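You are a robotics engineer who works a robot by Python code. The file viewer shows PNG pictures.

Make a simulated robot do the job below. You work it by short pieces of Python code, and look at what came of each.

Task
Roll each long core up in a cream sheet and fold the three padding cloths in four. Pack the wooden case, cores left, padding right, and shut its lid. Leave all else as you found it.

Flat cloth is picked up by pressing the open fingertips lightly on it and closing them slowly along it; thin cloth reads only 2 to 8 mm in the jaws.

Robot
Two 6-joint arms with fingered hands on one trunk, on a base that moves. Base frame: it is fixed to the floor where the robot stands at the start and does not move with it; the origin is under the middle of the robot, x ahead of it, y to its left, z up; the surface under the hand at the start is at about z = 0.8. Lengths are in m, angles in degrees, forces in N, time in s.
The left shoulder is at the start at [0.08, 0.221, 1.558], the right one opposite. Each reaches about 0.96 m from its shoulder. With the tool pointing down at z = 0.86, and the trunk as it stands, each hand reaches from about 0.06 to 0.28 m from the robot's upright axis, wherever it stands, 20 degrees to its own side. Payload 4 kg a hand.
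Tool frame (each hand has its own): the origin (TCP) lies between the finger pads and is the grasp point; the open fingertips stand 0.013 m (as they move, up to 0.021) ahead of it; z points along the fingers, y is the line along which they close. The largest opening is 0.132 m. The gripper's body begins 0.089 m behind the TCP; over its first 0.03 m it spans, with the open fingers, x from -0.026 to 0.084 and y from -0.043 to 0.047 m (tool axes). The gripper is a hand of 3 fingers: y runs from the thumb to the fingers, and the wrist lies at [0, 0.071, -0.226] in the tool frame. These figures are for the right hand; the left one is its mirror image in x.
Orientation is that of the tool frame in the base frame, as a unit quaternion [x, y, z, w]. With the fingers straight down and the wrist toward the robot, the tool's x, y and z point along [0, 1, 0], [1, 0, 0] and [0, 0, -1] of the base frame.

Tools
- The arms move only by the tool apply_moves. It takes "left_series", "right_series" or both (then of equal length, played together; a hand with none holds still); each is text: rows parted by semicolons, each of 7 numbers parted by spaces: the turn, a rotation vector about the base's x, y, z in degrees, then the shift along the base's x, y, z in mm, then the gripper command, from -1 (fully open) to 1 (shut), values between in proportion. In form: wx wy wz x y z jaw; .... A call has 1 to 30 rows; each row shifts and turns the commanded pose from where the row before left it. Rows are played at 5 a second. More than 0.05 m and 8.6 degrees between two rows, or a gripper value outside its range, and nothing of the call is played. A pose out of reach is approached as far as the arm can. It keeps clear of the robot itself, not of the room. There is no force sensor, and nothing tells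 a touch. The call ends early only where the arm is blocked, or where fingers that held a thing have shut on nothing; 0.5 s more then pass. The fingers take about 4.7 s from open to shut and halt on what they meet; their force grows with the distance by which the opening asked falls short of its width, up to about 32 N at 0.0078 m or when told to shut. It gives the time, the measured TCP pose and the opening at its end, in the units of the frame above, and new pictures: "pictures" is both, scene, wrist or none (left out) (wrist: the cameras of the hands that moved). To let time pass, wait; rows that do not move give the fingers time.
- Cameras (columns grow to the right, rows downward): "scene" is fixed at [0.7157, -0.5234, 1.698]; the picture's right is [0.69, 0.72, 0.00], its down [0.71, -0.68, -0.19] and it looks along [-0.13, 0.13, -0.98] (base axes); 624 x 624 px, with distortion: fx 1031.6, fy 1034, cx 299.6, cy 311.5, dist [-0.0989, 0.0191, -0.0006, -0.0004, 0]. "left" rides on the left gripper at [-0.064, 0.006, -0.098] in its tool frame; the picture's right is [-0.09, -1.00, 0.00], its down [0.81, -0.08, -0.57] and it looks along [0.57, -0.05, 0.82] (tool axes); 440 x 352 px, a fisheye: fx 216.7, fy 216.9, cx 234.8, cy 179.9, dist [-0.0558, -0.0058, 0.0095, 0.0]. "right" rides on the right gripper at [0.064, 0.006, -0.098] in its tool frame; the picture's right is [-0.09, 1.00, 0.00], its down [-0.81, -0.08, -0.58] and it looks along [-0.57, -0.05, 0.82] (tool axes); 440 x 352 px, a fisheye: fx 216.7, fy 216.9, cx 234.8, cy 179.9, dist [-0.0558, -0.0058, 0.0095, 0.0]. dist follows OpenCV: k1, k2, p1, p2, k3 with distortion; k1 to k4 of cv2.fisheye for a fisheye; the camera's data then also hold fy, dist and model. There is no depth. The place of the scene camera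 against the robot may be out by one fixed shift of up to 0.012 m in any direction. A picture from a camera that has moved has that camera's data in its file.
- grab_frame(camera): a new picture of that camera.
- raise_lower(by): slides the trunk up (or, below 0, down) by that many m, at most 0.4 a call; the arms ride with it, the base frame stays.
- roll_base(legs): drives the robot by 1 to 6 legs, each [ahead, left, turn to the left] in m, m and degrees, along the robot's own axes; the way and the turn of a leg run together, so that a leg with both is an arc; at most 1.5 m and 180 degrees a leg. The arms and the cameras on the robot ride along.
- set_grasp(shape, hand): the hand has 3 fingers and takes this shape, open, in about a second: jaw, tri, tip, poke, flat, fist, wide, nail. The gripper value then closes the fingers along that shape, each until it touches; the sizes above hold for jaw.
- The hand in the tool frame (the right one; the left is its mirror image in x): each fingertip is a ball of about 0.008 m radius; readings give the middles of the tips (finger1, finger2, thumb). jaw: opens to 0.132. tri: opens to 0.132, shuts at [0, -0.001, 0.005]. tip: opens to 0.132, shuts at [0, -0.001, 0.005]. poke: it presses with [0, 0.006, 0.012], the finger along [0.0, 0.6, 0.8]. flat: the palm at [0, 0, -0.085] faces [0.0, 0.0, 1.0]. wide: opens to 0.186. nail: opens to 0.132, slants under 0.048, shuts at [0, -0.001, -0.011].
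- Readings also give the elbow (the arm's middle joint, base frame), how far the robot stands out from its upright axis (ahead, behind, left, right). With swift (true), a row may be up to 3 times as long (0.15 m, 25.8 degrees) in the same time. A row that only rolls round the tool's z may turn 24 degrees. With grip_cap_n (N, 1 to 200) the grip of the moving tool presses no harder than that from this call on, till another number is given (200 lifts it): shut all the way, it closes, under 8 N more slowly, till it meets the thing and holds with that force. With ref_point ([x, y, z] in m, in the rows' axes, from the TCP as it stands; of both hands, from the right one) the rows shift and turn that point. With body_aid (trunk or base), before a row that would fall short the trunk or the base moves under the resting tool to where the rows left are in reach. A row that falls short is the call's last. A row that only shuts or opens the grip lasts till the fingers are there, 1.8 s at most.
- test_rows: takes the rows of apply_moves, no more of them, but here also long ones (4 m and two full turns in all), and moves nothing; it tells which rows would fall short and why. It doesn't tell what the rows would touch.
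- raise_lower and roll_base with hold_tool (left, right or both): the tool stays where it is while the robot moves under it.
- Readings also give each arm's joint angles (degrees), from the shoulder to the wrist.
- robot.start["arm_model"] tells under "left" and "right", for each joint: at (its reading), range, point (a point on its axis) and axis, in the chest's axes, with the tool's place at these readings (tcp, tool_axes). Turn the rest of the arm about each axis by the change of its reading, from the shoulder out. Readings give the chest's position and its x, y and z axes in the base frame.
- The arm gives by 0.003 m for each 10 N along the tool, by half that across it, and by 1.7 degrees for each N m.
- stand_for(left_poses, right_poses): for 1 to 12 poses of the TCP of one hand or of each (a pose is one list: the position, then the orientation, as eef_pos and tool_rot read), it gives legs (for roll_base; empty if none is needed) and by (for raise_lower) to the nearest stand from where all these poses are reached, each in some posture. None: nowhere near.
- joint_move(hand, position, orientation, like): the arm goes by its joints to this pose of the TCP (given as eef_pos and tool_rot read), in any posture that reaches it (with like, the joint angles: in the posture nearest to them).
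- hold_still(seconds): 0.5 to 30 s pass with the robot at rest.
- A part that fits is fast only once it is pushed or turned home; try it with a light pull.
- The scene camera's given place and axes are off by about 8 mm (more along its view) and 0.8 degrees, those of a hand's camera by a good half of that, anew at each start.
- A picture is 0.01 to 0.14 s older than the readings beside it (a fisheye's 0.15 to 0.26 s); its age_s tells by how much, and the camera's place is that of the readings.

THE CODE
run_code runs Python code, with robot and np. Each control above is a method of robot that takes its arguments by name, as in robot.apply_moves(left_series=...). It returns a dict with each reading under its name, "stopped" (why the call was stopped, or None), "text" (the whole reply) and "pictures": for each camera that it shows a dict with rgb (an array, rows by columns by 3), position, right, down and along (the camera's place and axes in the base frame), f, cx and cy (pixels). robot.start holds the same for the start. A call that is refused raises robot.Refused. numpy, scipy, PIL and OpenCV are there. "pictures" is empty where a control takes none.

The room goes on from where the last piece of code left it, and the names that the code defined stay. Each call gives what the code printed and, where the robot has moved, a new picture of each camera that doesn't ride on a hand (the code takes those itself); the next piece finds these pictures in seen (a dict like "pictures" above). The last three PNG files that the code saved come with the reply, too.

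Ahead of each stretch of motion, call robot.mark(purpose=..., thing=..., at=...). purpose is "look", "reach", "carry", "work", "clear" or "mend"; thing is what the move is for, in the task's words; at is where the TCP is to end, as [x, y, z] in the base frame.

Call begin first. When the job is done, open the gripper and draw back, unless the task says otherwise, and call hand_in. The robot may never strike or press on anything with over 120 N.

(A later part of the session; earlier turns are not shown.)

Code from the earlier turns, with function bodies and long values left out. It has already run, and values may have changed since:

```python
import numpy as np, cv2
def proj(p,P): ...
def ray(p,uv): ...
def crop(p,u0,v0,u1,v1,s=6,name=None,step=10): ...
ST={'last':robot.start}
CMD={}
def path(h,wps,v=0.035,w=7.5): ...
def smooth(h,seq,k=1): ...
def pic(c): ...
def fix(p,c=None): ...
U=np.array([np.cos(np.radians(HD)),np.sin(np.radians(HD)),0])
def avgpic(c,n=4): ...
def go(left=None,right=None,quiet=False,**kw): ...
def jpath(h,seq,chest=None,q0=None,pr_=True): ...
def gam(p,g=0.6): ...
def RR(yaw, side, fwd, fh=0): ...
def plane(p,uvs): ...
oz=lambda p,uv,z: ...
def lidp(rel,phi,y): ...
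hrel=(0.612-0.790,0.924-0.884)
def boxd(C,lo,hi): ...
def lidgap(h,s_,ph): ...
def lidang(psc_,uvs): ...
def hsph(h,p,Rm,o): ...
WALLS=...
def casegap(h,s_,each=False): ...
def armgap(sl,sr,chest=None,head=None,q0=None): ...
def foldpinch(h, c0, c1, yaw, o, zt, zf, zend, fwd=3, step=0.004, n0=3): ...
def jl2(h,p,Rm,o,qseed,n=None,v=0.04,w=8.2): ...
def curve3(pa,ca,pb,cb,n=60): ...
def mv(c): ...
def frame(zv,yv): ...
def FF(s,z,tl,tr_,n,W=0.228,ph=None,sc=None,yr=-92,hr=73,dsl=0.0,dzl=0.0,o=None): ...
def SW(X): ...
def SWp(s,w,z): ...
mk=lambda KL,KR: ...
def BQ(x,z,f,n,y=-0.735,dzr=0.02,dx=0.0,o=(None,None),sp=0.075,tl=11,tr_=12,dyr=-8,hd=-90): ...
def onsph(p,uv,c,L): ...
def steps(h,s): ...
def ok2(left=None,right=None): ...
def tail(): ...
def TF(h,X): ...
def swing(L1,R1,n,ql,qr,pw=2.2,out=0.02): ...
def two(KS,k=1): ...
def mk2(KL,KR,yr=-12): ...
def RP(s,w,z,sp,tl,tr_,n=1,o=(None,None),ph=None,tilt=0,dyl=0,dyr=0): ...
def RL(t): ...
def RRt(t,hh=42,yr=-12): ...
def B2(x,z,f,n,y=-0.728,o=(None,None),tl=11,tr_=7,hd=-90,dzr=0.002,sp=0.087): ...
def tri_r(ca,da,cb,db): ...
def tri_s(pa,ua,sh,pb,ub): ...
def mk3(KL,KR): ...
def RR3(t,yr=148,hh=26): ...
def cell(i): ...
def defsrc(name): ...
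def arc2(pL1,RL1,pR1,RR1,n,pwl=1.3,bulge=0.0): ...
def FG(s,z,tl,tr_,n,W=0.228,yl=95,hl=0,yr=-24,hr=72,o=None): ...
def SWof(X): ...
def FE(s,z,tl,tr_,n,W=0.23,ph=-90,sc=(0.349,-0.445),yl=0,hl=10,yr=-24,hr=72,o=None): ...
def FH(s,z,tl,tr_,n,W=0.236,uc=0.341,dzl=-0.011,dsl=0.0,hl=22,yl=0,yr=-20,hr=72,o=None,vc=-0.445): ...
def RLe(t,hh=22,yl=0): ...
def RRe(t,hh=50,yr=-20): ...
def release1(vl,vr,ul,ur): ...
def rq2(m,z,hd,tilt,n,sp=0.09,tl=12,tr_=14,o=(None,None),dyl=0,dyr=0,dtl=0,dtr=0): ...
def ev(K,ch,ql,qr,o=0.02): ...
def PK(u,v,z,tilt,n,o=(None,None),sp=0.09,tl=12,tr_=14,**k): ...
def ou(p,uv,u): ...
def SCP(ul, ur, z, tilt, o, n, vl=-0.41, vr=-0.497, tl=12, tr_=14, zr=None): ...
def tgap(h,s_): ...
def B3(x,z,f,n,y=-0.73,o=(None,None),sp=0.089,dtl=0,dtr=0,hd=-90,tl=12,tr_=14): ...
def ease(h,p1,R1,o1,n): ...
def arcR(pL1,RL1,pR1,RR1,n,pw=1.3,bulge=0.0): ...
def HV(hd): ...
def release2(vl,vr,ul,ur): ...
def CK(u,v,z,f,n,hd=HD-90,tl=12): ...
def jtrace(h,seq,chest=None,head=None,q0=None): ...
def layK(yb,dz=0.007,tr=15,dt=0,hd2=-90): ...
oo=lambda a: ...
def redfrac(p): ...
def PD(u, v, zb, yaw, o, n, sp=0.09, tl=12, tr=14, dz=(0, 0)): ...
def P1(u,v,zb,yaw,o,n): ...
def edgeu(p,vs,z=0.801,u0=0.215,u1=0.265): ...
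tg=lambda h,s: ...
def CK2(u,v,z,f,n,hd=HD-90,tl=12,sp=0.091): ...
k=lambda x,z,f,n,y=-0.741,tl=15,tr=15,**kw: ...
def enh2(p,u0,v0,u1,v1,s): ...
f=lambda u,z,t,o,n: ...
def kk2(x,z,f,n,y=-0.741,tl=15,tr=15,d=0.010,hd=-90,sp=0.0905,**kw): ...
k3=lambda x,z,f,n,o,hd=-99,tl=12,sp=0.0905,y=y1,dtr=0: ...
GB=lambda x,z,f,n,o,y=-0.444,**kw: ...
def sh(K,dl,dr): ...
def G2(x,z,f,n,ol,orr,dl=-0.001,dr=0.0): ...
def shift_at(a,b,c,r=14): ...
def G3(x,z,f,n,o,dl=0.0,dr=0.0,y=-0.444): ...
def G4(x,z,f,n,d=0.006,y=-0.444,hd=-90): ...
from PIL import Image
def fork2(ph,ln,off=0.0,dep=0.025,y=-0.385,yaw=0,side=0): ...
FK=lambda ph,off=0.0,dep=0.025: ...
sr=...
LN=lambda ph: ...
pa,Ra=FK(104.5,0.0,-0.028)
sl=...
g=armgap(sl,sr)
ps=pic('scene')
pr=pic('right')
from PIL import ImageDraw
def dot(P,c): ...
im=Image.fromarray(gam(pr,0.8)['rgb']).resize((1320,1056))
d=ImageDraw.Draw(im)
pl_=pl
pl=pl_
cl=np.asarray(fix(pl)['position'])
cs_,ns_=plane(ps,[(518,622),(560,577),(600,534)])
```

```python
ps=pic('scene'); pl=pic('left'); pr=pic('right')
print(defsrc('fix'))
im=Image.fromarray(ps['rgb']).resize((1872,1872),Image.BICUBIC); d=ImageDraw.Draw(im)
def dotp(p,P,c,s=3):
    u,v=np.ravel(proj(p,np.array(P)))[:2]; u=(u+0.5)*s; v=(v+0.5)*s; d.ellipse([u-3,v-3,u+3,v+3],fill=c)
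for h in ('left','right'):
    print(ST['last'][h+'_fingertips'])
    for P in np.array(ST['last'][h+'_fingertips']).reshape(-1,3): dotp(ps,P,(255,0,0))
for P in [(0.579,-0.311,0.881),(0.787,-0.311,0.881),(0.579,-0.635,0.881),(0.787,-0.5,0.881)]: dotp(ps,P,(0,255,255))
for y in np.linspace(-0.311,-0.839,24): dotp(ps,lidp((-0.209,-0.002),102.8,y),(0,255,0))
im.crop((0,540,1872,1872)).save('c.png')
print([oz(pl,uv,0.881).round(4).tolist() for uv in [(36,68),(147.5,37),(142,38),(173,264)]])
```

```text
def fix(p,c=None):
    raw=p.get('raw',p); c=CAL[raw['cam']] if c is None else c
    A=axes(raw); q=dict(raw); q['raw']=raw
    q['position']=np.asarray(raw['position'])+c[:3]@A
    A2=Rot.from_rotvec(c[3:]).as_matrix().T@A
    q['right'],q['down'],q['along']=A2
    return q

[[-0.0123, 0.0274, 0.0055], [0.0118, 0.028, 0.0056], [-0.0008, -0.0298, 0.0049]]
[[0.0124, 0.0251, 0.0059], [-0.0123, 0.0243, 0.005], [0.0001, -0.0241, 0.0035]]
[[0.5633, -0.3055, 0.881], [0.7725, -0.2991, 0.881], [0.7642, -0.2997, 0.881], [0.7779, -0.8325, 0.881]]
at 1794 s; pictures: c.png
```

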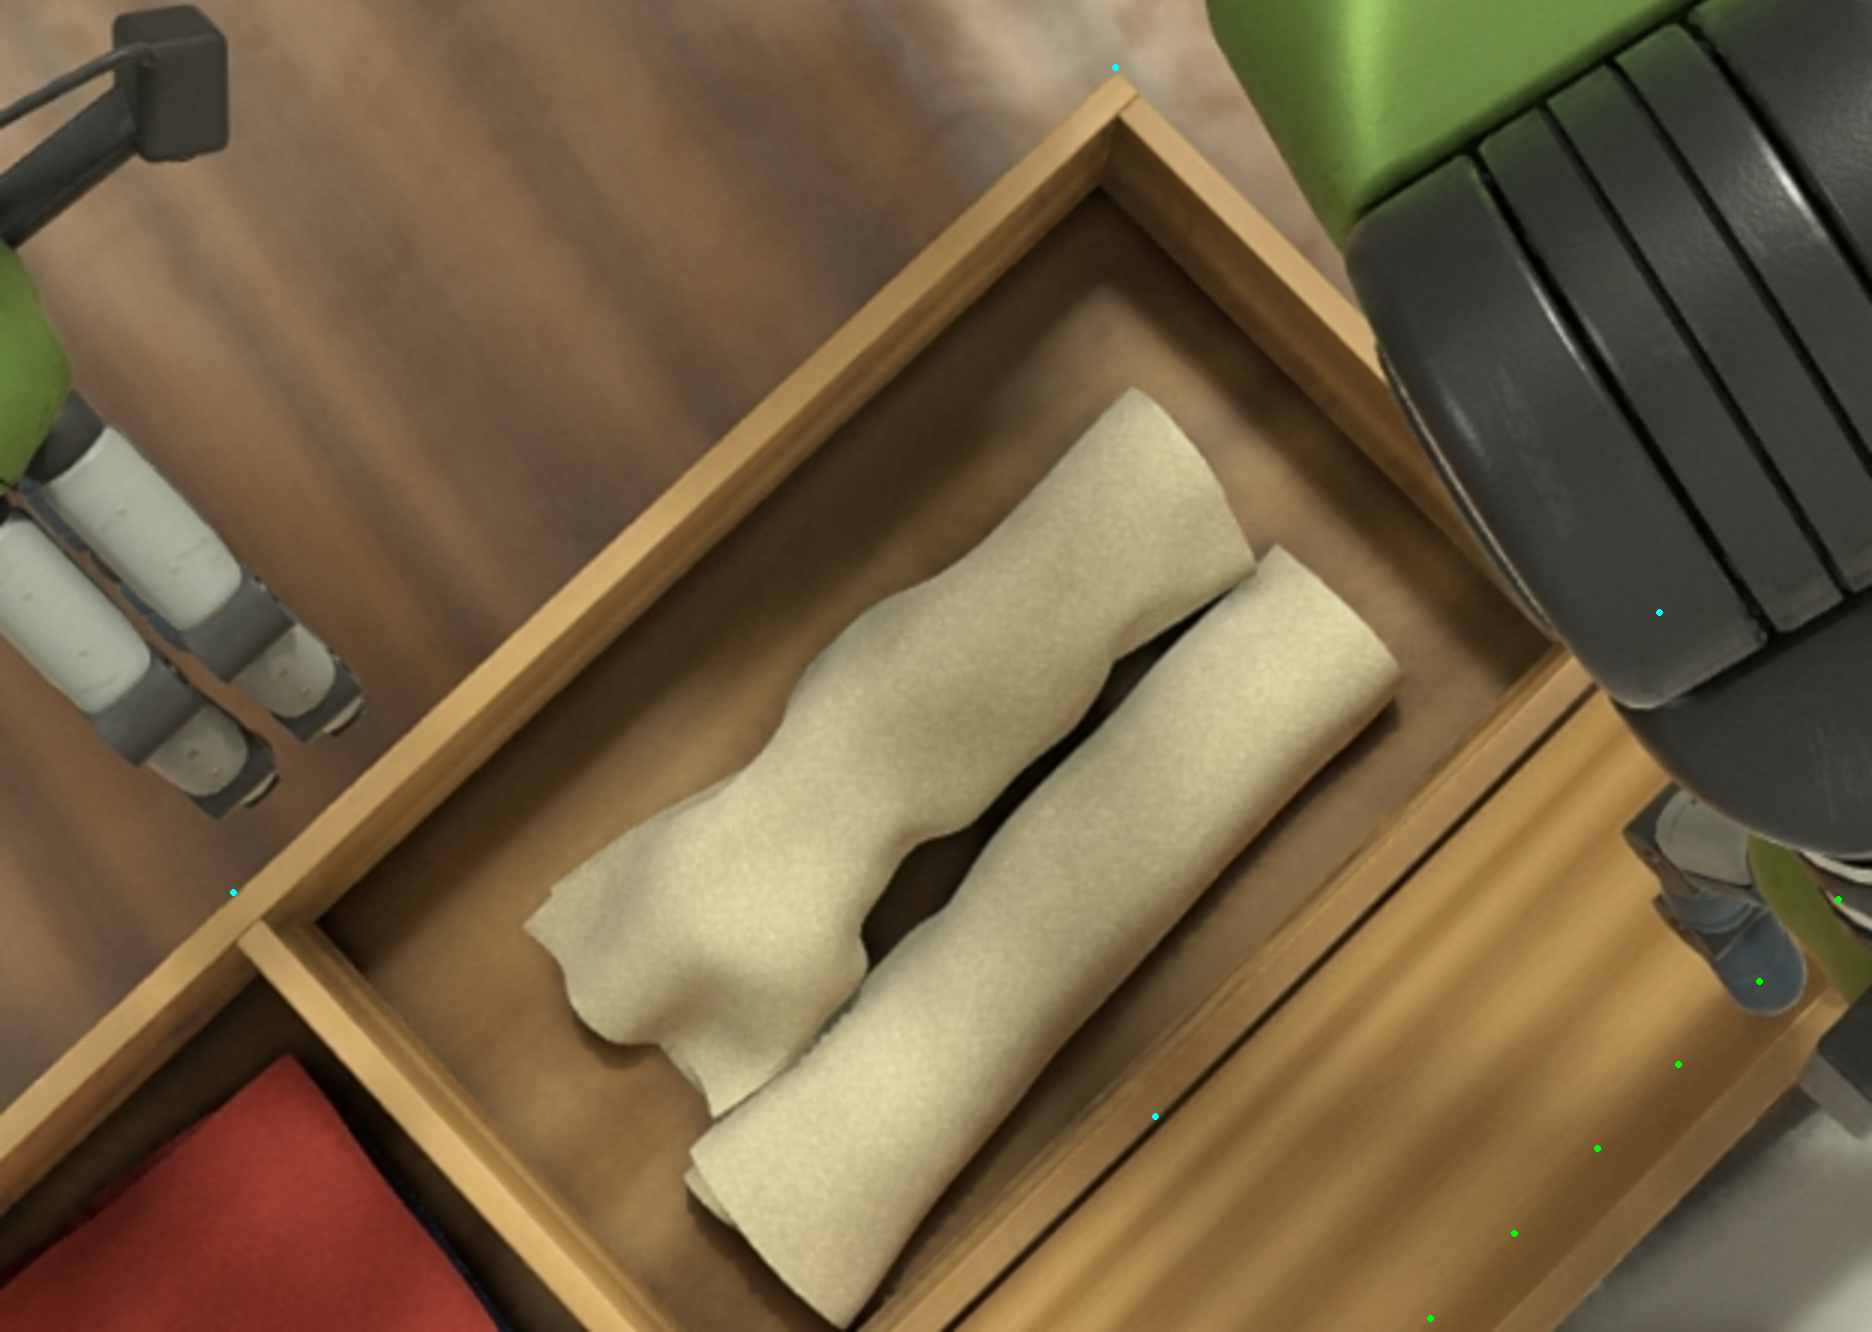

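```python
im=Image.fromarray(ps['rgb']).resize((1872,1872),Image.BICUBIC); d=ImageDraw.Draw(im)
for h,p in (('left',pl),('right',pr)):
    for P in np.array(p['tips']).reshape(-1,3): W=p['tcp']+p['R']@P; print(h,W.round(4)); dotp(ps,W,(255,0,0))
for zz in (-0.002,0.008):
  for y in np.linspace(-0.311,-0.839,24): dotp(ps,lidp((-0.209,zz),105,y),(0,255,0))
a=im.crop((1450,1250,1872,1872)); b=im.crop((0,950,500,1572))
im=Image.fromarray(gam(pl,0.8)['rgb']).resize((1320,1056)); d=ImageDraw.Draw(im)
for zz in (-0.002,0.008):
    for y in np.linspace(-0.311,-0.839,12): dotp(pl,lidp((-0.209,zz),105,y),(255,0,0))
for P in [(0.579,-0.311,0.881),(0.787,-0.311,0.881),(0.787,-0.839,0.881)]: dotp(pl,P,(0,255,255))
for P in np.array(pl['tips']).reshape(-1,3): dotp(pl,pl['tcp']+pl['R']@P,(0,255,0))
im.save('w.png'); Image.fromarray(np.hstack([np.array(a),np.array(b)])).save('c.png')
```

```text
left [ 0.8236 -0.373   1.106 ]
left [ 0.8231 -0.3971  1.1057]
left [ 0.8788 -0.3845  1.1212]
right [ 0.5876 -0.5629  1.0525]
right [ 0.5864 -0.5876  1.0527]
right [ 0.5484 -0.5752  1.0227]
at 1794 s; pictures: w.png, c.png
```

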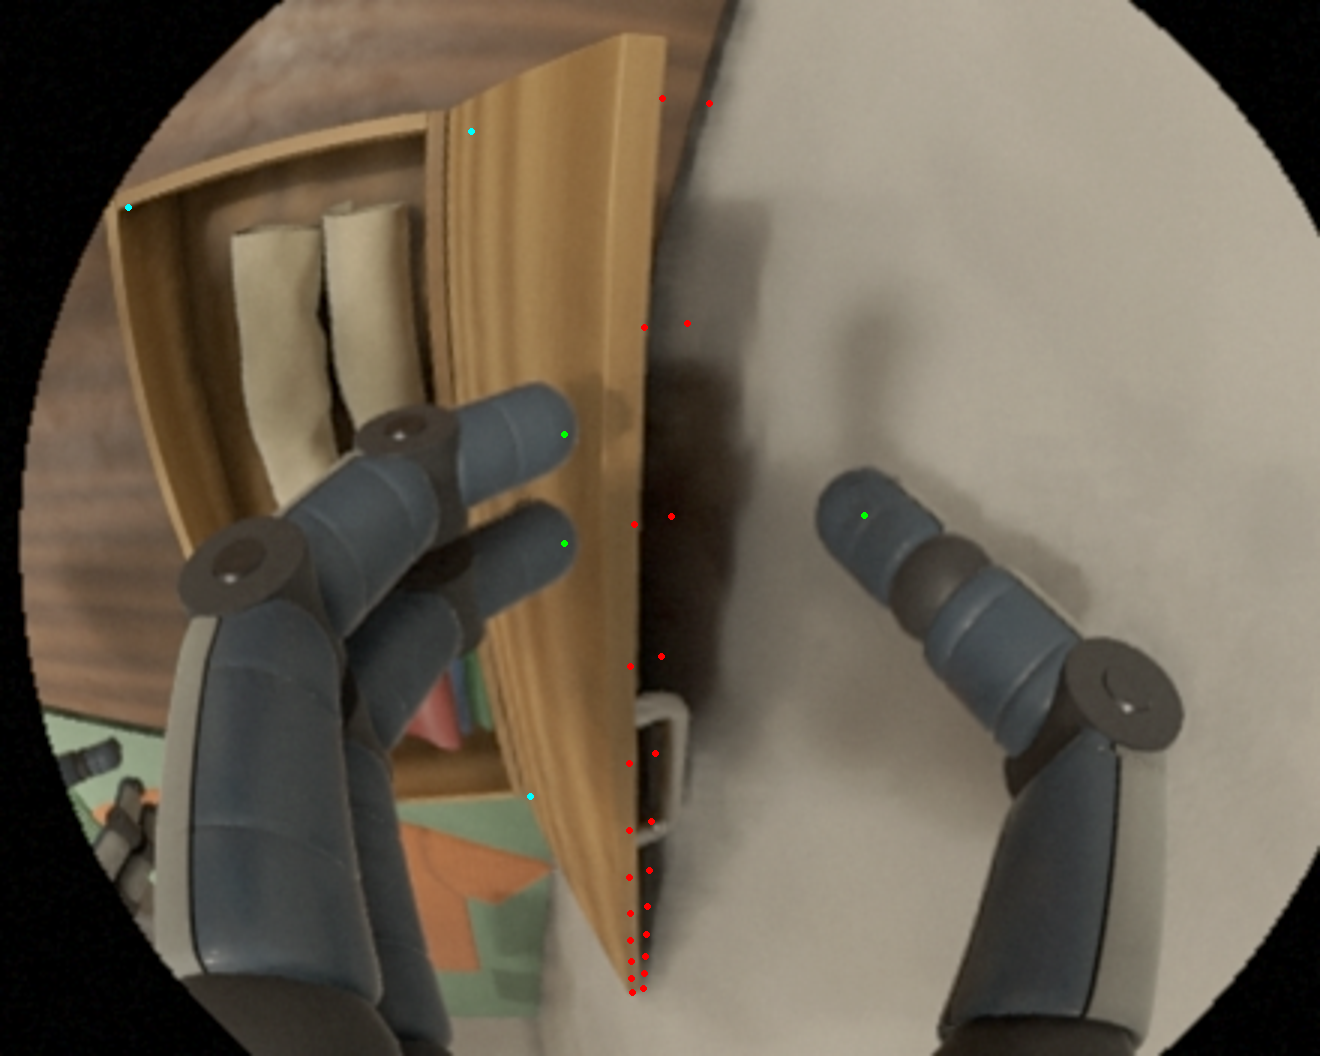

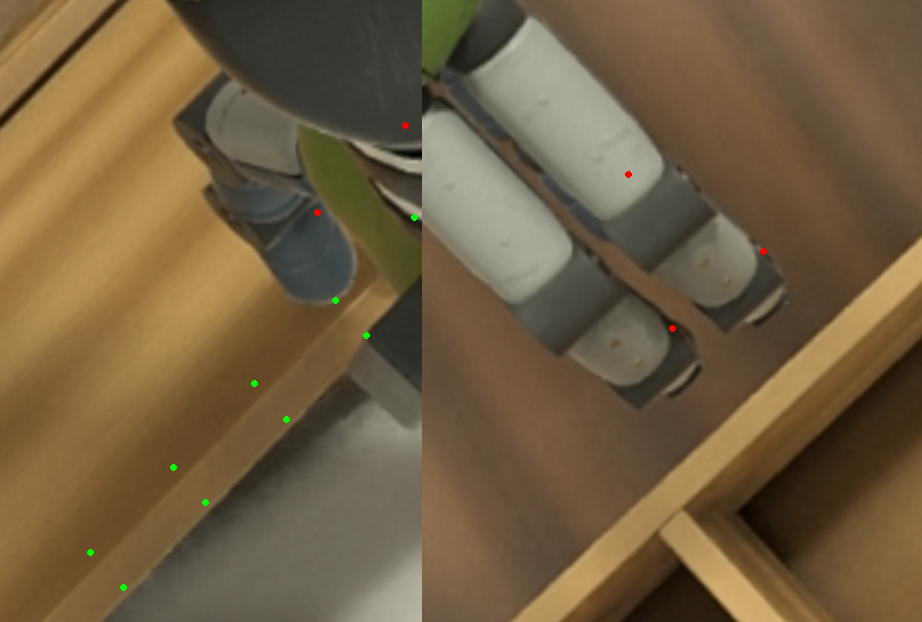

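```python
HG=np.array([0.783,0,0.884])
LN=lambda ph:float(np.interp(ph,[14,26,60,90,105],[62,57,40,22,15]))
PH=[105,105,104,102,99,95,90,84,77,70,63,56,49,42,35,29,23,19,16,14.5,14]
OO=[0.038,0.033,0.028,0.024]+[0.022]*17
DP=[-0.002,0.022]+[0.025]*19
sl=[(*FK(ph,float(np.interp(ph,[14,50,85],[0.006,0.005,0.0])),dp),o) for ph,o,dp in zip(PH,OO,DP)]
sl=[(*FK(105,0,-0.017),0.04)]+sl; PH=[105]+PH
_=jpath('left',sl[::2])
print([round(float(lidgap('left',a,ph)),4) for a,ph in zip(sl,PH)])
def casegap0(h,s_):
    C,r_=hsph(h,*s_); return min([(boxd(C,np.array(a),np.array(b))-r_).min() for a,b in WALLS]+[(C[:,2]-r_).min()-0.801])
print([round(float(casegap0('left',a)),3) for a in sl[-6:]])
print('max u',max(((hsph('left',*s)[0]@U)+hsph('left',*s)[1]).max() for s in sl))
HGr=np.array([0.787,0,0.884])
def hoh(ph,ln,dep=0.005,y=-0.568):
    Rm=RR(0,0,ln); return lidp(hrel,ph,y)+(HGr-HG)+dep*Rm[:,2],Rm
p14,R14=hoh(14,21,0.008)
sr=[CMD['right']]*15+path('right',[(p14-0.05*RR(0,0,28)[:,2]-np.array([0.005,0,0]),RR(0,0,28),0.032,7)])
sr=[tuple(s) for s in sr]
print([round(float(lidgap('right',a,ph)),3) for a,ph in zip(sr,PH)])
g=armgap(sl,sr); print(g); print(ok2(sl,sr)); _=jpath('right',sr[-3:])
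for dd,ln in ((0.03,25),(0.015,23),(0,21)):
    print(dd,lidgap('right',(p14-dd*R14[:,2]-(HGr-HG),RR(0,0,ln),0.03),14), armgap([sl[-1]],[(p14-dd*R14[:,2],RR(0,0,ln),0.03)],q0={'left':jpath('left',sl,pr_=False)[-1][0],'right':ST['last']['right_joint angles']}))
```

```text
[ 0.896 -0.236  1.106] [-11, 17, 0, 92, -20, -58, -157] 0.000
[ 0.886 -0.238  1.069] [-12, 15, 0, 90, -22, -53, -154] 0.000
[ 0.876 -0.239  1.068] [-12, 12, 0, 92, -23, -53, -153] 0.000
[ 0.854 -0.243  1.072] [-14, 8, 0, 98, -27, -51, -150] 0.000
[ 0.819 -0.249  1.072] [-17, 0, 0, 104, -35, -47, -143] 0.000
[ 0.777 -0.256  1.063] [-23, -9, 0, 108, -53, -41, -125] 0.000
[ 0.738 -0.263  1.044] [-29, -16, 0, 106, -77, -40, -100] 0.000
[ 0.704 -0.269  1.017] [-37, -20, 0, 100, -98, -47, -77] 0.000
[ 0.679 -0.273  0.984] [-43, -20, 0, 90, -110, -58, -62] 0.000
[ 0.664 -0.276  0.955] [-48, -18, 0, 79, -116, -67, -53] 0.000
[ 0.659 -0.277  0.941] [-49, -16, 0, 73, -118, -72, -50] 0.000
[0.0115, 0.0104, 0.0082, 0.0062, 0.0046, 0.004, 0.0043, 0.0046, 0.0048, 0.004, 0.0033, 0.0025, 0.0017, 0.0009, 0.0008, 0.0006, 0.0003, 0.0, -0.0002, -0.0004, -0.0005, -0.0006]
[0.076, 0.058, 0.045, 0.036, 0.031, 0.03]
max u 0.9421960215024681
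[0.223, 0.223, 0.223, 0.221, 0.217, 0.21, 0.2, 0.186, 0.168, 0.143, 0.118, 0.093, 0.07, 0.051, 0.041, 0.035, 0.04, 0.038, 0.039, 0.041, 0.04, 0.036]
[0.155 0.153 0.149 0.148 0.146 0.145 0.139 0.132 0.114 0.095 0.074 0.059
 0.051 0.053 0.054 0.063 0.069 0.081 0.091 0.099 0.103 0.103]
22 rows: every row is in reach
left fingertips at the last pose, as now bent (base frame): [[0.593, -0.373, 0.913], [0.594, -0.397, 0.913], [0.619, -0.385, 0.965]]
right fingertips at the last pose, as now bent (base frame): [[0.622, -0.556, 1.009], [0.622, -0.58, 1.01], [0.578, -0.568, 0.988]]
True
[ 0.677 -0.461  1.013] [-23, -5, 0, 109, 2, -112, 14] 0.000
[ 0.682 -0.46   1.008] [-22, -3, 0, 106, 3, -113, 13] 0.000
[ 0.686 -0.458  1.003] [-22, -1, 0, 104, 3, -114, 13] 0.000
0.03 0.023189255879639235 [0.104]
0.015 0.011447779959925325 [0.102]
0 -0.0002714169390943197 [0.097]
at 1794 s; pictures: scene
```

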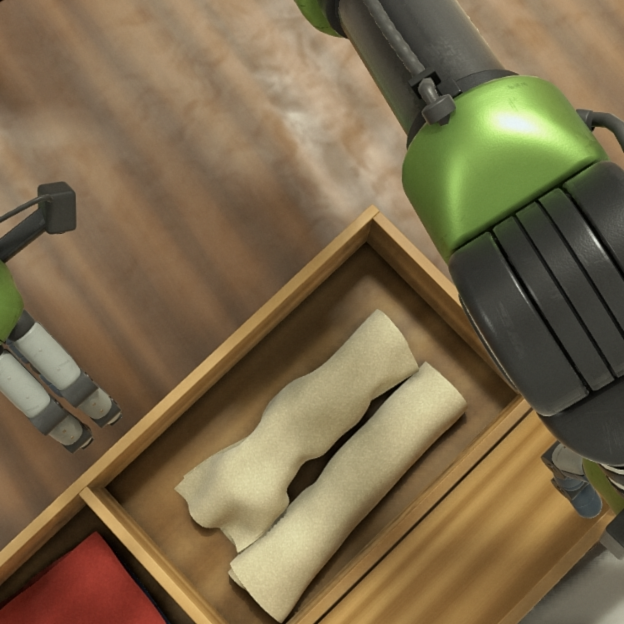

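```python
def hgap_handle(s,ph):
    C,r_=hsph('right',*s); Hh=lidp(hrel,ph,0)+(HGr-HG); return (np.hypot(C[:,0]-Hh[0],C[:,2]-Hh[2])-r_).min()-0.006
print([round(float(min(hgap_handle(a,ph+e) for e in (-3,0,4))),3) for a,ph in zip(sr,PH)])
SL,SR=sl,sr
robot.mark(purpose="reach",thing="wooden case's lid",at=list(map(float,SL[2][0])))
r=go(SL[:3],None)
ps=pic('scene'); pl=pic('left')
Image.fromarray(gam(pl,0.8)['rgb']).resize((880,704)).save('w.png')
```

```text
[0.263, 0.263, 0.263, 0.26, 0.254, 0.245, 0.233, 0.217, 0.199, 0.176, 0.154, 0.132, 0.111, 0.092, 0.077, 0.06, 0.049, 0.042, 0.035, 0.031, 0.026, 0.019]
t 1795.2 stopped None base [0.1518, -0.4214, -9.6] chest z 1.5731
left [ 0.832  -0.3856  1.0684] err mm [-1.  -0.6 -0.3] ang 0.2 open 0.0314 q [-12, 14, 0, 91, -22, -54, -154]
right [ 0.5648 -0.5753  1.0408] err mm [-0.2 -0.3  0.8] ang 0.2 open 0.0317 q [-25, -14, 0, 120, 0, -106, 16]
at 1795 s; pictures: scene, w.png
```

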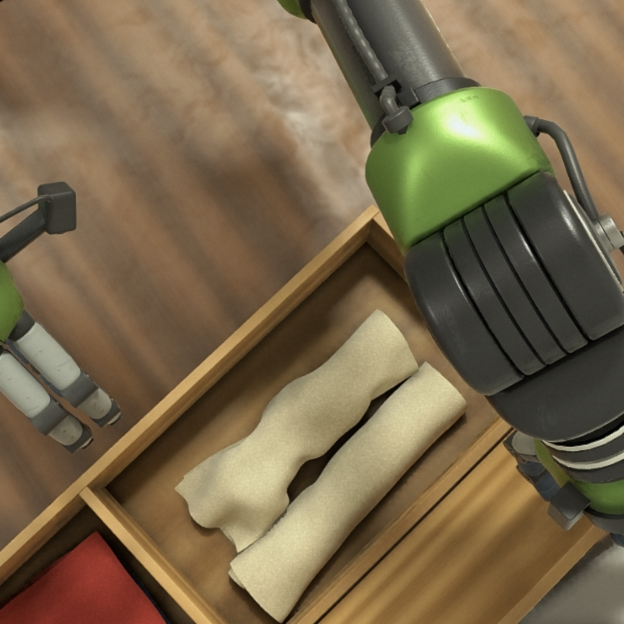

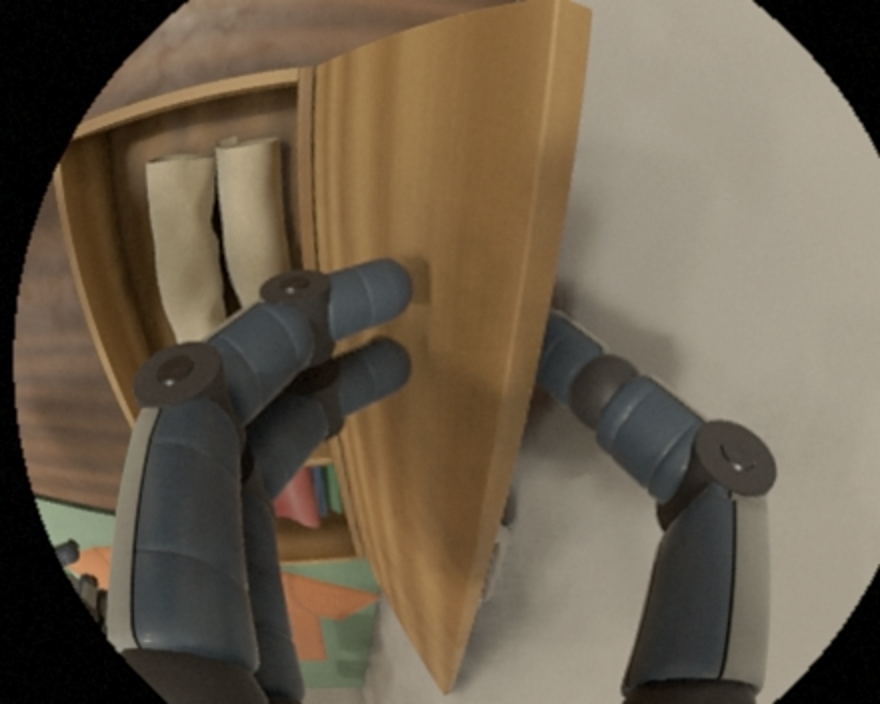

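```python
robot.mark(purpose="work",thing="wooden case's lid",at=list(map(float,SL[-1][0])))
if ok2(SL[3:],SR[3:]):
    r=go(SL[3:],SR[3:])
ps=pic('scene'); pl=pic('left'); pr=pic('right')
im=Image.fromarray(gam(pr,0.8)['rgb']).resize((1320,1056)); d=ImageDraw.Draw(im)
for y in (-0.615,-0.568,-0.521): dotp(pr,lidp(hrel,14,y)+HGr-HG,(255,0,0))
for y in np.linspace(-0.311,-0.839,12): dotp(pr,lidp((-0.209,0.008),14,y)+HGr-HG,(0,255,0))
im.save('c.png'); Image.fromarray(gam(pl,0.8)['rgb']).resize((880,704)).save('w.png')
```

```text
19 rows: every row is in reach
left fingertips at the last pose, as now bent (base frame): [[0.595, -0.373, 0.917], [0.595, -0.397, 0.917], [0.617, -0.385, 0.961]]
right fingertips at the last pose, as now bent (base frame): [[0.622, -0.556, 1.009], [0.622, -0.58, 1.01], [0.578, -0.568, 0.988]]
t 1799.6 stopped None base [0.1517, -0.4214, -9.6] chest z 1.5731
left [ 0.6015 -0.3854  0.9396] err mm [-0.7 -0.4  0. ] ang 0.2 open 0.0214 q [-50, -16, 0, 73, -118, -73, -49]
right [ 0.5987 -0.5687  1.0037] err mm [ 0.3 -0.7  1.1] ang 0.2 open 0.0317 q [-23, -2, 0, 105, 3, -114, 14]
at 1800 s; pictures: scene, c.png, w.png
```

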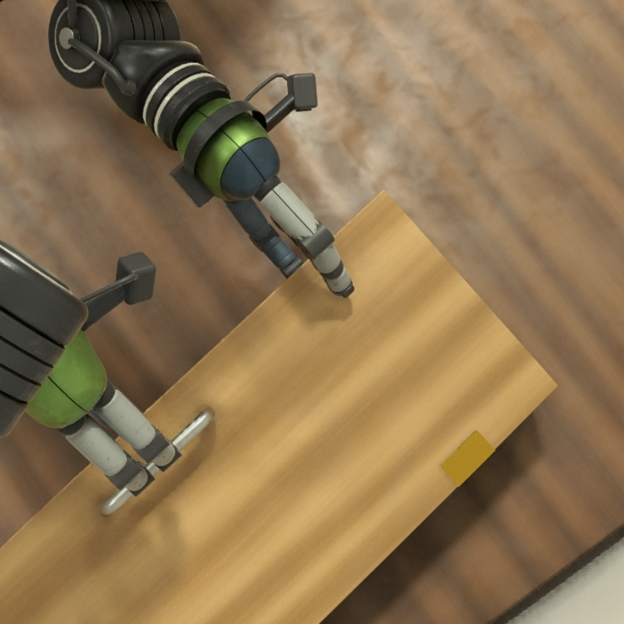

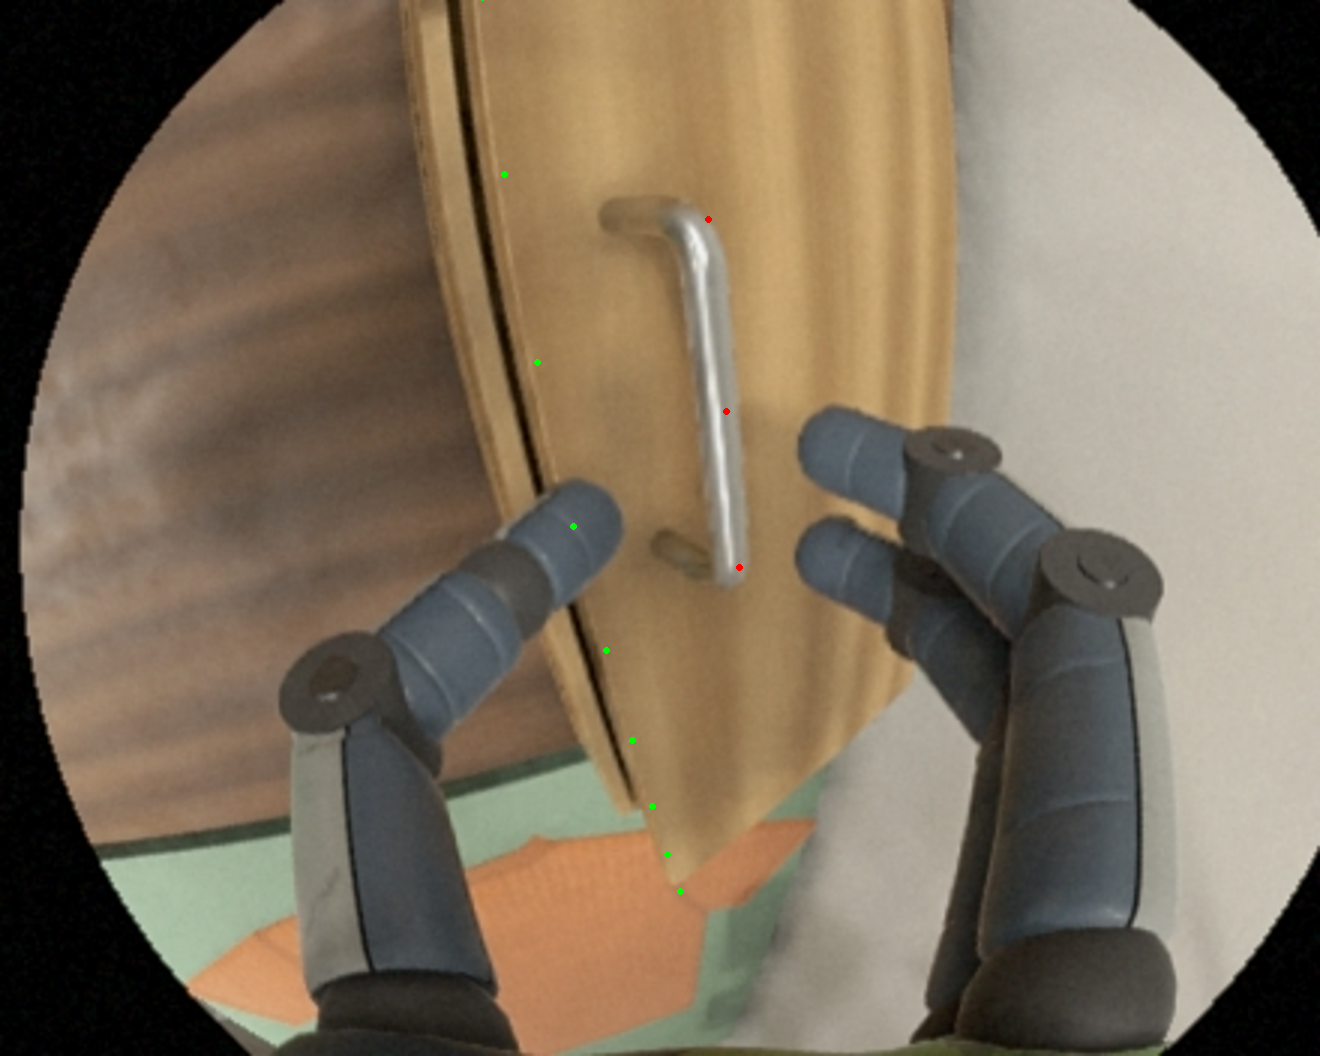

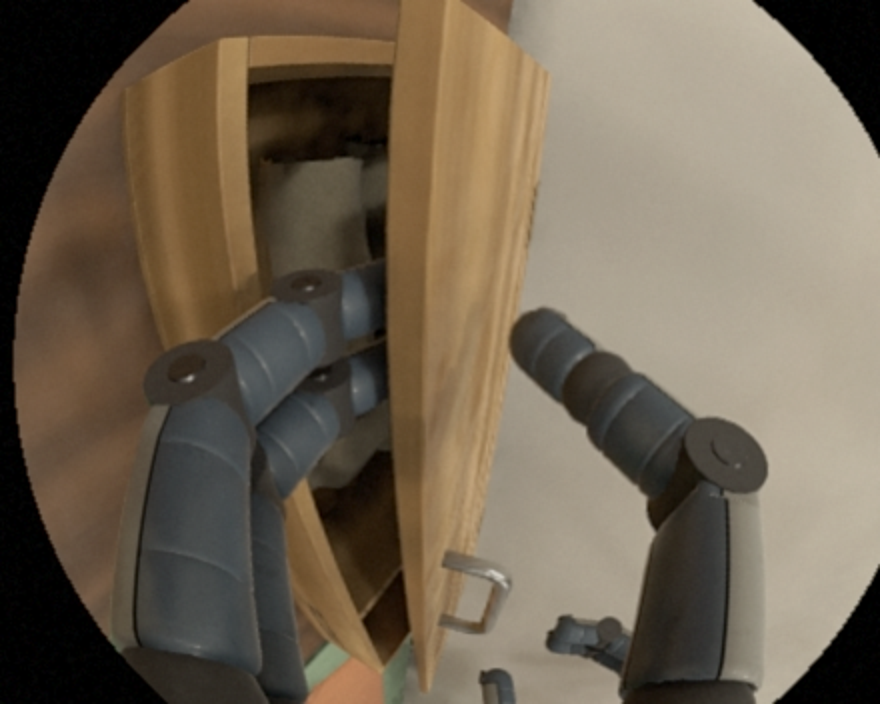

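```python
HGr=np.array([0.785,0,0.884])
p14,R14=hoh(13.6,21,0.007)
sr=path('right',[(p14-0.022*RR(0,0,25)[:,2],RR(0,0,25),0.029,2),(p14,R14,0.026,2),(None,None,0.0,6),(None,None,None,1)])
print([round(float(lidgap('right',(s[0]-(HGr-HG),s[1],s[2]),13.6)),4) for s in sr]); print([round(float(hgap_handle(s,13.6)),4) for s in sr])
_=jpath('right',sr[:4]); g=armgap(None,sr); print(g.min())
if ok2(None,sr) and g.min()>0.011:
    robot.mark(purpose="reach",thing="handle of the wooden case's lid",at=list(map(float,p14)))
    r=go(None,sr,grip_cap_n=12)
pl=pic('left'); pr=pic('right')
Image.fromarray(np.hstack([gam(pl,0.8)['rgb'],gam(pr,0.8)['rgb']])).resize((1760,704)).save('w.png')
```

```text
[0.0264, 0.017, 0.0094, 0.0018, 0.003, 0.0042, 0.0055, 0.0067, 0.0079, 0.0092, 0.0092]
[0.0185, 0.0102, 0.0071, 0.0102, 0.0083, 0.0065, 0.0048, 0.0032, 0.0017, 0.0003, 0.0003]
[ 0.694 -0.456  0.99 ] [-22, 1, 0, 100, 3, -114, 13] 0.000
[ 0.702 -0.455  0.978] [-21, 3, 0, 95, 3, -113, 12] 0.000
[ 0.707 -0.454  0.968] [-21, 5, 0, 92, 4, -113, 12] 0.000
[ 0.711 -0.454  0.958] [-20, 7, 0, 88, 4, -113, 12] 0.000
0.097
11 rows: every row is in reach
right fingertips at the last pose, as now bent (base frame): [[0.648, -0.556, 0.962], [0.648, -0.58, 0.963], [0.602, -0.568, 0.946]]
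t 1804.0 stopped None base [0.1518, -0.4214, -9.6] chest z 1.573
left [ 0.6015 -0.3854  0.9402] err mm [-0.7 -0.4  0.6] ang 0.2 open 0.0217 q [-50, -16, 0, 73, -118, -73, -49]
right [ 0.6241 -0.5681  0.9581] err mm [ 0.2 -0.1 -0.1] ang 0.4 open 0.0044 q [-21, 6, 0, 89, 4, -113, 12]
at 1804 s; pictures: scene, w.png
```

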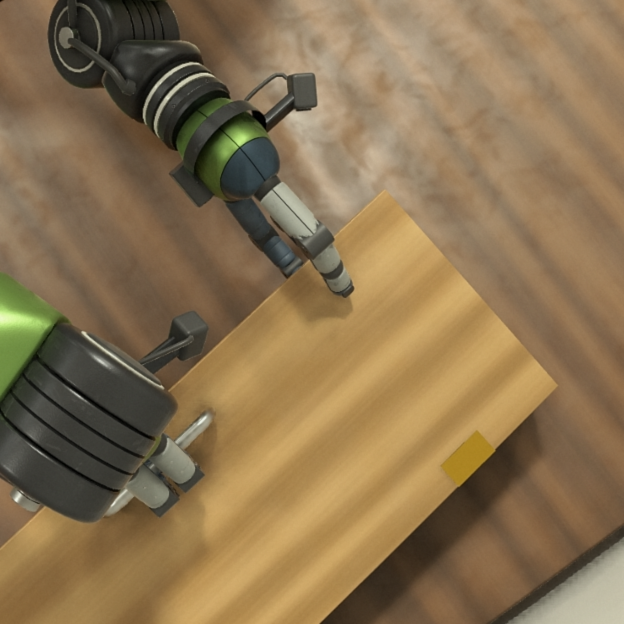

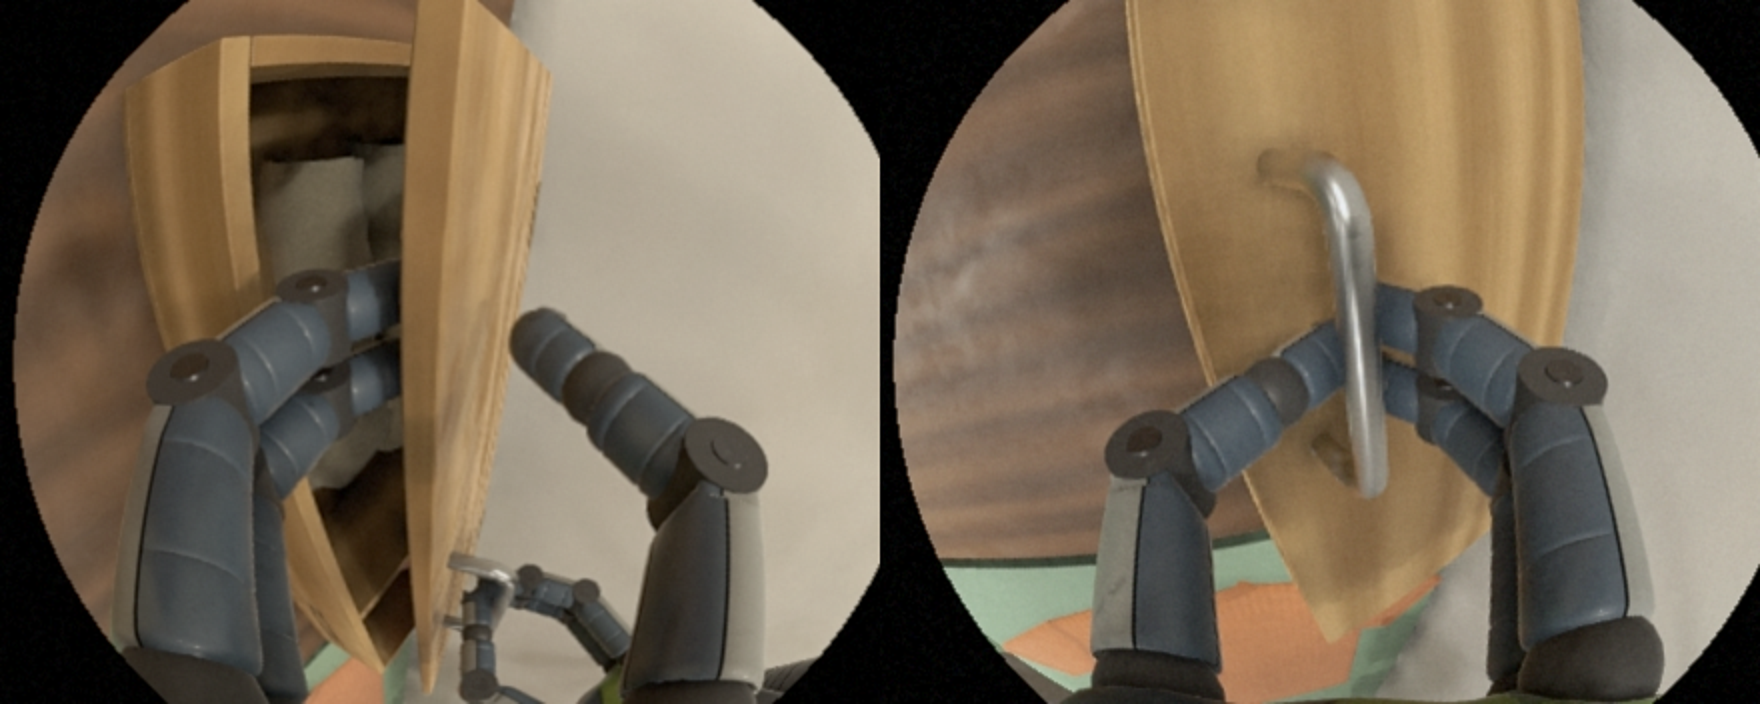

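```python
f1=FK(14,0.006,0.005); f2=FK(14,0.006,-0.022)
sl=path('left',[(*f1,0.026,1),(*f2,0.031,1),(np.array([0.53,-0.375,0.965]),RR(-180,0,58),0.04,1),(np.array([0.51,-0.345,0.99]),RR(-180,0,52),0.06,3),(np.array([0.505,-0.325,1.005]),RR(-180,0,47),0.085,5)])
sr=[tuple(CMD['right'])]*3+[(*hoh(ph,ln,dp),0.0) for ph,ln,dp in ((12.5,20.5,0.007),(10.5,19.7,0.007),(8,18.7,0.0075),(5.5,17.5,0.008),(3.3,16.5,0.0085),(1.7,15.7,0.009),(0.6,15.2,0.0095),(0,15,0.0105),(0,15,0.0115))]
phs=[14.8]*3+[13.7,11.7,9,6.3,4,2.2,1,0,0]
print([round(float(lidgap('left',s,ph)),4) for s,ph in zip(sl,phs)],[round(float(casegap0('left',s)),3) for s in sl])
print([round(float(lidgap('right',s,ph)),4) for s,ph in zip(sr,phs)])
_=jpath('left',sl[::2]); _=jpath('right',sr[3::2]); g=armgap(sl,sr); print(g)
GOOD=ok2(sl,sr) and g.min()>0.011; print(GOOD)
```

```text
[0.0043, 0.019, 0.0454, 0.0587, 0.0733, 0.0851, 0.0908, 0.0973, 0.1039, 0.1097, 0.1154] [0.035, 0.048, 0.076, 0.087, 0.099, 0.11, 0.113, 0.117, 0.12, 0.124, 0.128]
[0.0059, 0.0059, 0.0059, 0.0059, 0.0059, 0.0061, 0.0063, 0.0063, 0.0065, 0.0064, 0.0068, 0.0058]
[ 0.64  -0.28   0.944] [-54, -17, 0, 75, -115, -76, -52] 0.000
[ 0.586 -0.279  0.965] [-68, -24, 0, 87, -103, -83, -61] 0.000
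[ 0.57  -0.262  0.982] [-70, -30, 0, 96, -98, -82, -66] 0.000
[ 0.56  -0.249  0.993] [-70, -33, 0, 102, -94, -81, -69] 0.000
[ 0.556 -0.242  0.999] [-69, -35, 0, 106, -93, -79, -70] 0.000
[ 0.553 -0.234  1.005] [-68, -37, 0, 109, -91, -77, -72] 0.000
[ 0.71  -0.454  0.955] [-20, 7, 0, 87, 4, -113, 12] 0.000
[ 0.704 -0.455  0.941] [-20, 7, 0, 84, 4, -112, 12] 0.000
[ 0.7   -0.456  0.926] [-20, 8, 0, 81, 5, -112, 11] 0.000
[ 0.698 -0.456  0.917] [-20, 9, 0, 78, 5, -111, 11] 0.000
[ 0.698 -0.456  0.913] [-20, 9, 0, 77, 5, -111, 11] 0.000
[0.097 0.103 0.114 0.12  0.127 0.136 0.138 0.141 0.145 0.149 0.153 0.153]
12 rows: every row is in reach
left fingertips at the last pose, as now bent (base frame): [[0.496, -0.313, 0.989], [0.495, -0.337, 0.988], [0.521, -0.325, 1.017]]
right fingertips at the last pose, as now bent (base frame): [[0.616, -0.556, 0.912], [0.617, -0.58, 0.912], [0.605, -0.568, 0.911]]
True
at 1804 s; pictures: scene
```

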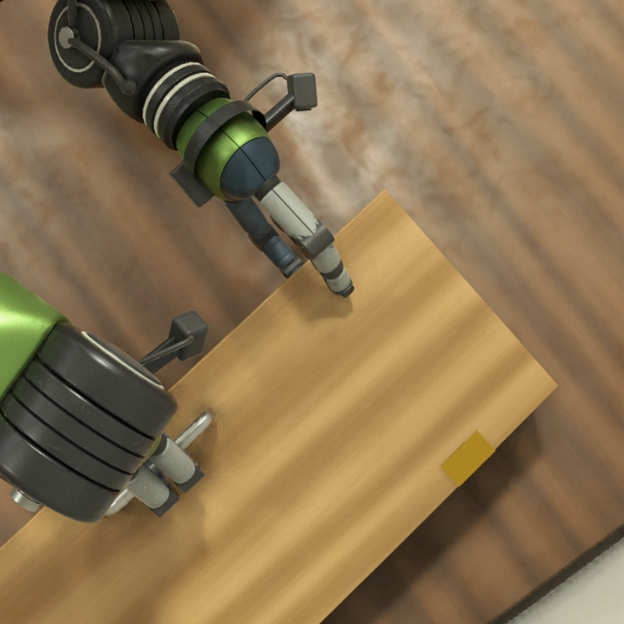

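```python
sl=path('left',[(*f1,0.026,1),(*f2,0.031,1),(np.array([0.535,-0.372,0.968]),RR(-180,0,55),0.038,1),(np.array([0.51,-0.335,1.0]),RR(-180,0,42),0.06,3),(np.array([0.495,-0.30,1.02]),RR(-180,0,28),0.095,6)])
_=jpath('left',sl[::2]); g=armgap(sl,sr); print([round(float(lidgap('left',s,ph)),4) for s,ph in zip(sl,phs)])
if ok2(sl,sr) and g.min()>0.011:
    robot.mark(purpose="work",thing="wooden case's lid",at=list(map(float,sr[-1][0])))
    r=go(sl,sr)
pl=pic('left'); pr=pic('right')
Image.fromarray(np.hstack([gam(pl,0.8)['rgb'],gam(pr,0.8)['rgb']])).resize((1760,704)).save('w.png')
```

```text
[ 0.64  -0.28   0.944] [-54, -17, 0, 75, -115, -76, -52] 0.000
[ 0.591 -0.276  0.968] [-65, -26, 0, 91, -101, -79, -63] 0.000
[ 0.57  -0.254  0.989] [-64, -33, 0, 105, -92, -73, -72] 0.000
[ 0.556 -0.238  1.003] [-60, -37, 0, 113, -84, -68, -79] 0.000
[ 0.549 -0.227  1.01 ] [-55, -40, 0, 118, -79, -63, -84] 0.000
[ 0.542 -0.217  1.017] [-49, -42, 0, 123, -72, -58, -91] 0.000
[0.0043, 0.019, 0.0431, 0.0584, 0.0761, 0.0956, 0.1052, 0.1154, 0.1254, 0.1346, 0.142, 0.1447]
12 rows: every row is in reach
left fingertips at the last pose, as now bent (base frame): [[0.481, -0.289, 1.008], [0.48, -0.313, 1.007], [0.514, -0.301, 1.026]]
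right fingertips at the last pose, as now bent (base frame): [[0.616, -0.556, 0.912], [0.617, -0.58, 0.912], [0.605, -0.568, 0.911]]
t 1807.1 stopped None base [0.1517, -0.4214, -9.6] chest z 1.5731
left [ 0.4943 -0.3003  1.0206] err mm [-0.7 -0.3  0.6] ang 0.1 open 0.0962 q [-47, -44, 0, 125, -69, -56, -94]
right [ 0.6106 -0.5682  0.9137] err mm [ 0.6 -0.2  0.8] ang 0.6 open 0.0 q [-21, 8, 0, 79, 5, -111, 12]
at 1807 s; pictures: scene, w.png
```

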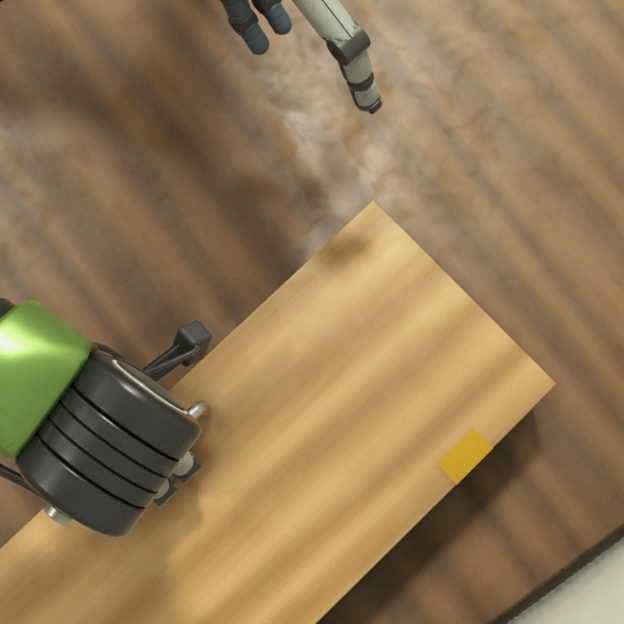

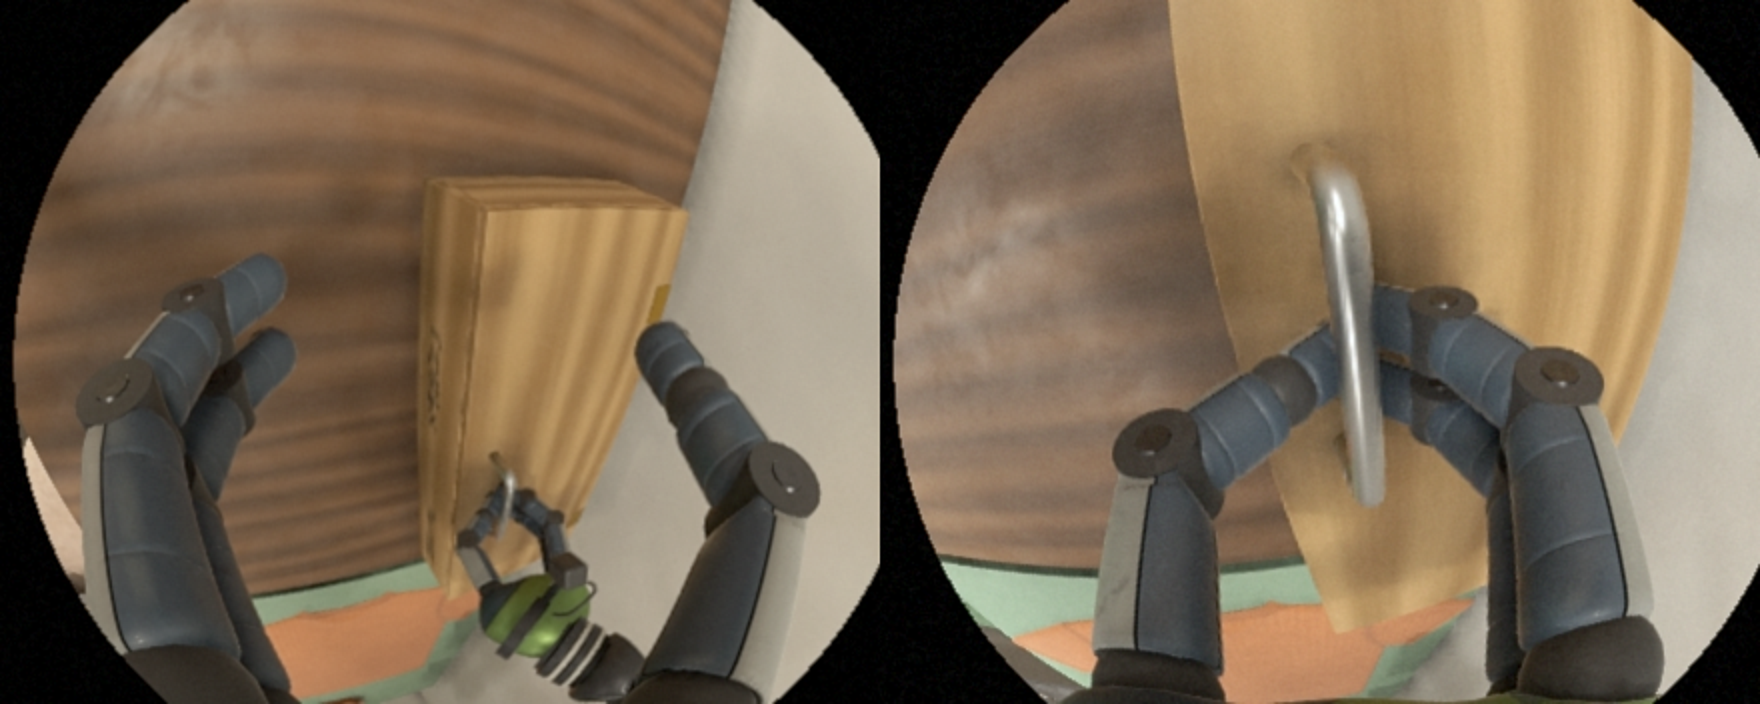

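```python
p0,R0_,_o=CMD['right']; z_=R0_[:,2]
sr=path('right',[(p0-0.002*z_,R0_,0.016,3),(p0-0.004*z_,R0_,0.029,3),(p0-0.03*RR(0,0,18)[:,2],RR(0,0,20),0.036,2),(np.array([0.565,-0.58,0.99]),RR(0,0,29),0.055,3),(np.array([0.50,-0.60,1.025]),RR(-3,0,38),0.095,6)])
sr=sr[:7]+smooth('right',sr,1)[7:]
print([round(float(lidgap('right',s,0)),4) for s in sr]); print([round(float(hgap_handle(s,0)),4) for s in sr])
_=jpath('right',sr[5::2]); g=armgap(None,sr); print(g.min())
if ok2(None,sr) and g.min()>0.011:
    robot.mark(purpose="clear",thing="wooden case's lid",at=list(map(float,sr[-1][0])))
    r=go(None,sr)
ps=pic('scene'); pl=pic('left'); pr=pic('right')
Image.fromarray(np.hstack([gam(pl,0.8)['rgb'],gam(pr,0.8)['rgb']])).resize((1760,704)).save('w.png')
Image.fromarray(np.hstack([robot.start['pictures']['scene']['rgb'],ps['rgb']])).save('s.png')
```

```text
[0.0058, 0.0057, 0.0057, 0.0057, 0.0058, 0.0059, 0.0168, 0.0285, 0.0425, 0.0595, 0.0747, 0.0866, 0.0968, 0.1075, 0.1185, 0.1297, 0.141]
[0.0036, 0.006, 0.0076, 0.0088, 0.0102, 0.0117, 0.0097, 0.0148, 0.0278, 0.0455, 0.0627, 0.0748, 0.085, 0.0957, 0.1068, 0.1184, 0.1302]
[ 0.697 -0.456  0.917] [-20, 9, 0, 78, 5, -111, 11] 0.000
[ 0.687 -0.459  0.942] [-21, 4, 0, 89, 4, -112, 12] 0.000
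[ 0.667 -0.469  0.974] [-21, -4, 0, 102, 3, -112, 12] 0.000
[ 0.645 -0.48   0.996] [-21, -10, 0, 111, 3, -110, 13] 0.000
[ 0.625 -0.491  1.007] [-21, -15, 0, 117, 3, -108, 13] 0.000
[ 0.605 -0.501  1.019] [-21, -20, 0, 122, 3, -105, 13] 0.000
0.172
17 rows: every row is in reach
right fingertips at the last pose, as now bent (base frame): [[0.507, -0.588, 1.025], [0.506, -0.612, 1.025], [0.497, -0.6, 1.019]]
t 1812.7 stopped None base [0.1518, -0.4214, -9.6] chest z 1.5731
left [ 0.4936 -0.3004  1.0209] err mm [-1.4 -0.4  0.9] ang 0.2 open 0.0962 q [-47, -44, 0, 125, -69, -56, -94]
right [ 0.4992 -0.6     1.0256] err mm [-0.8  0.   0.6] ang 0.2 open 0.0958 q [-22, -24, 0, 126, 2, -103, 15]
at 1813 s; pictures: scene, w.png, s.png
```

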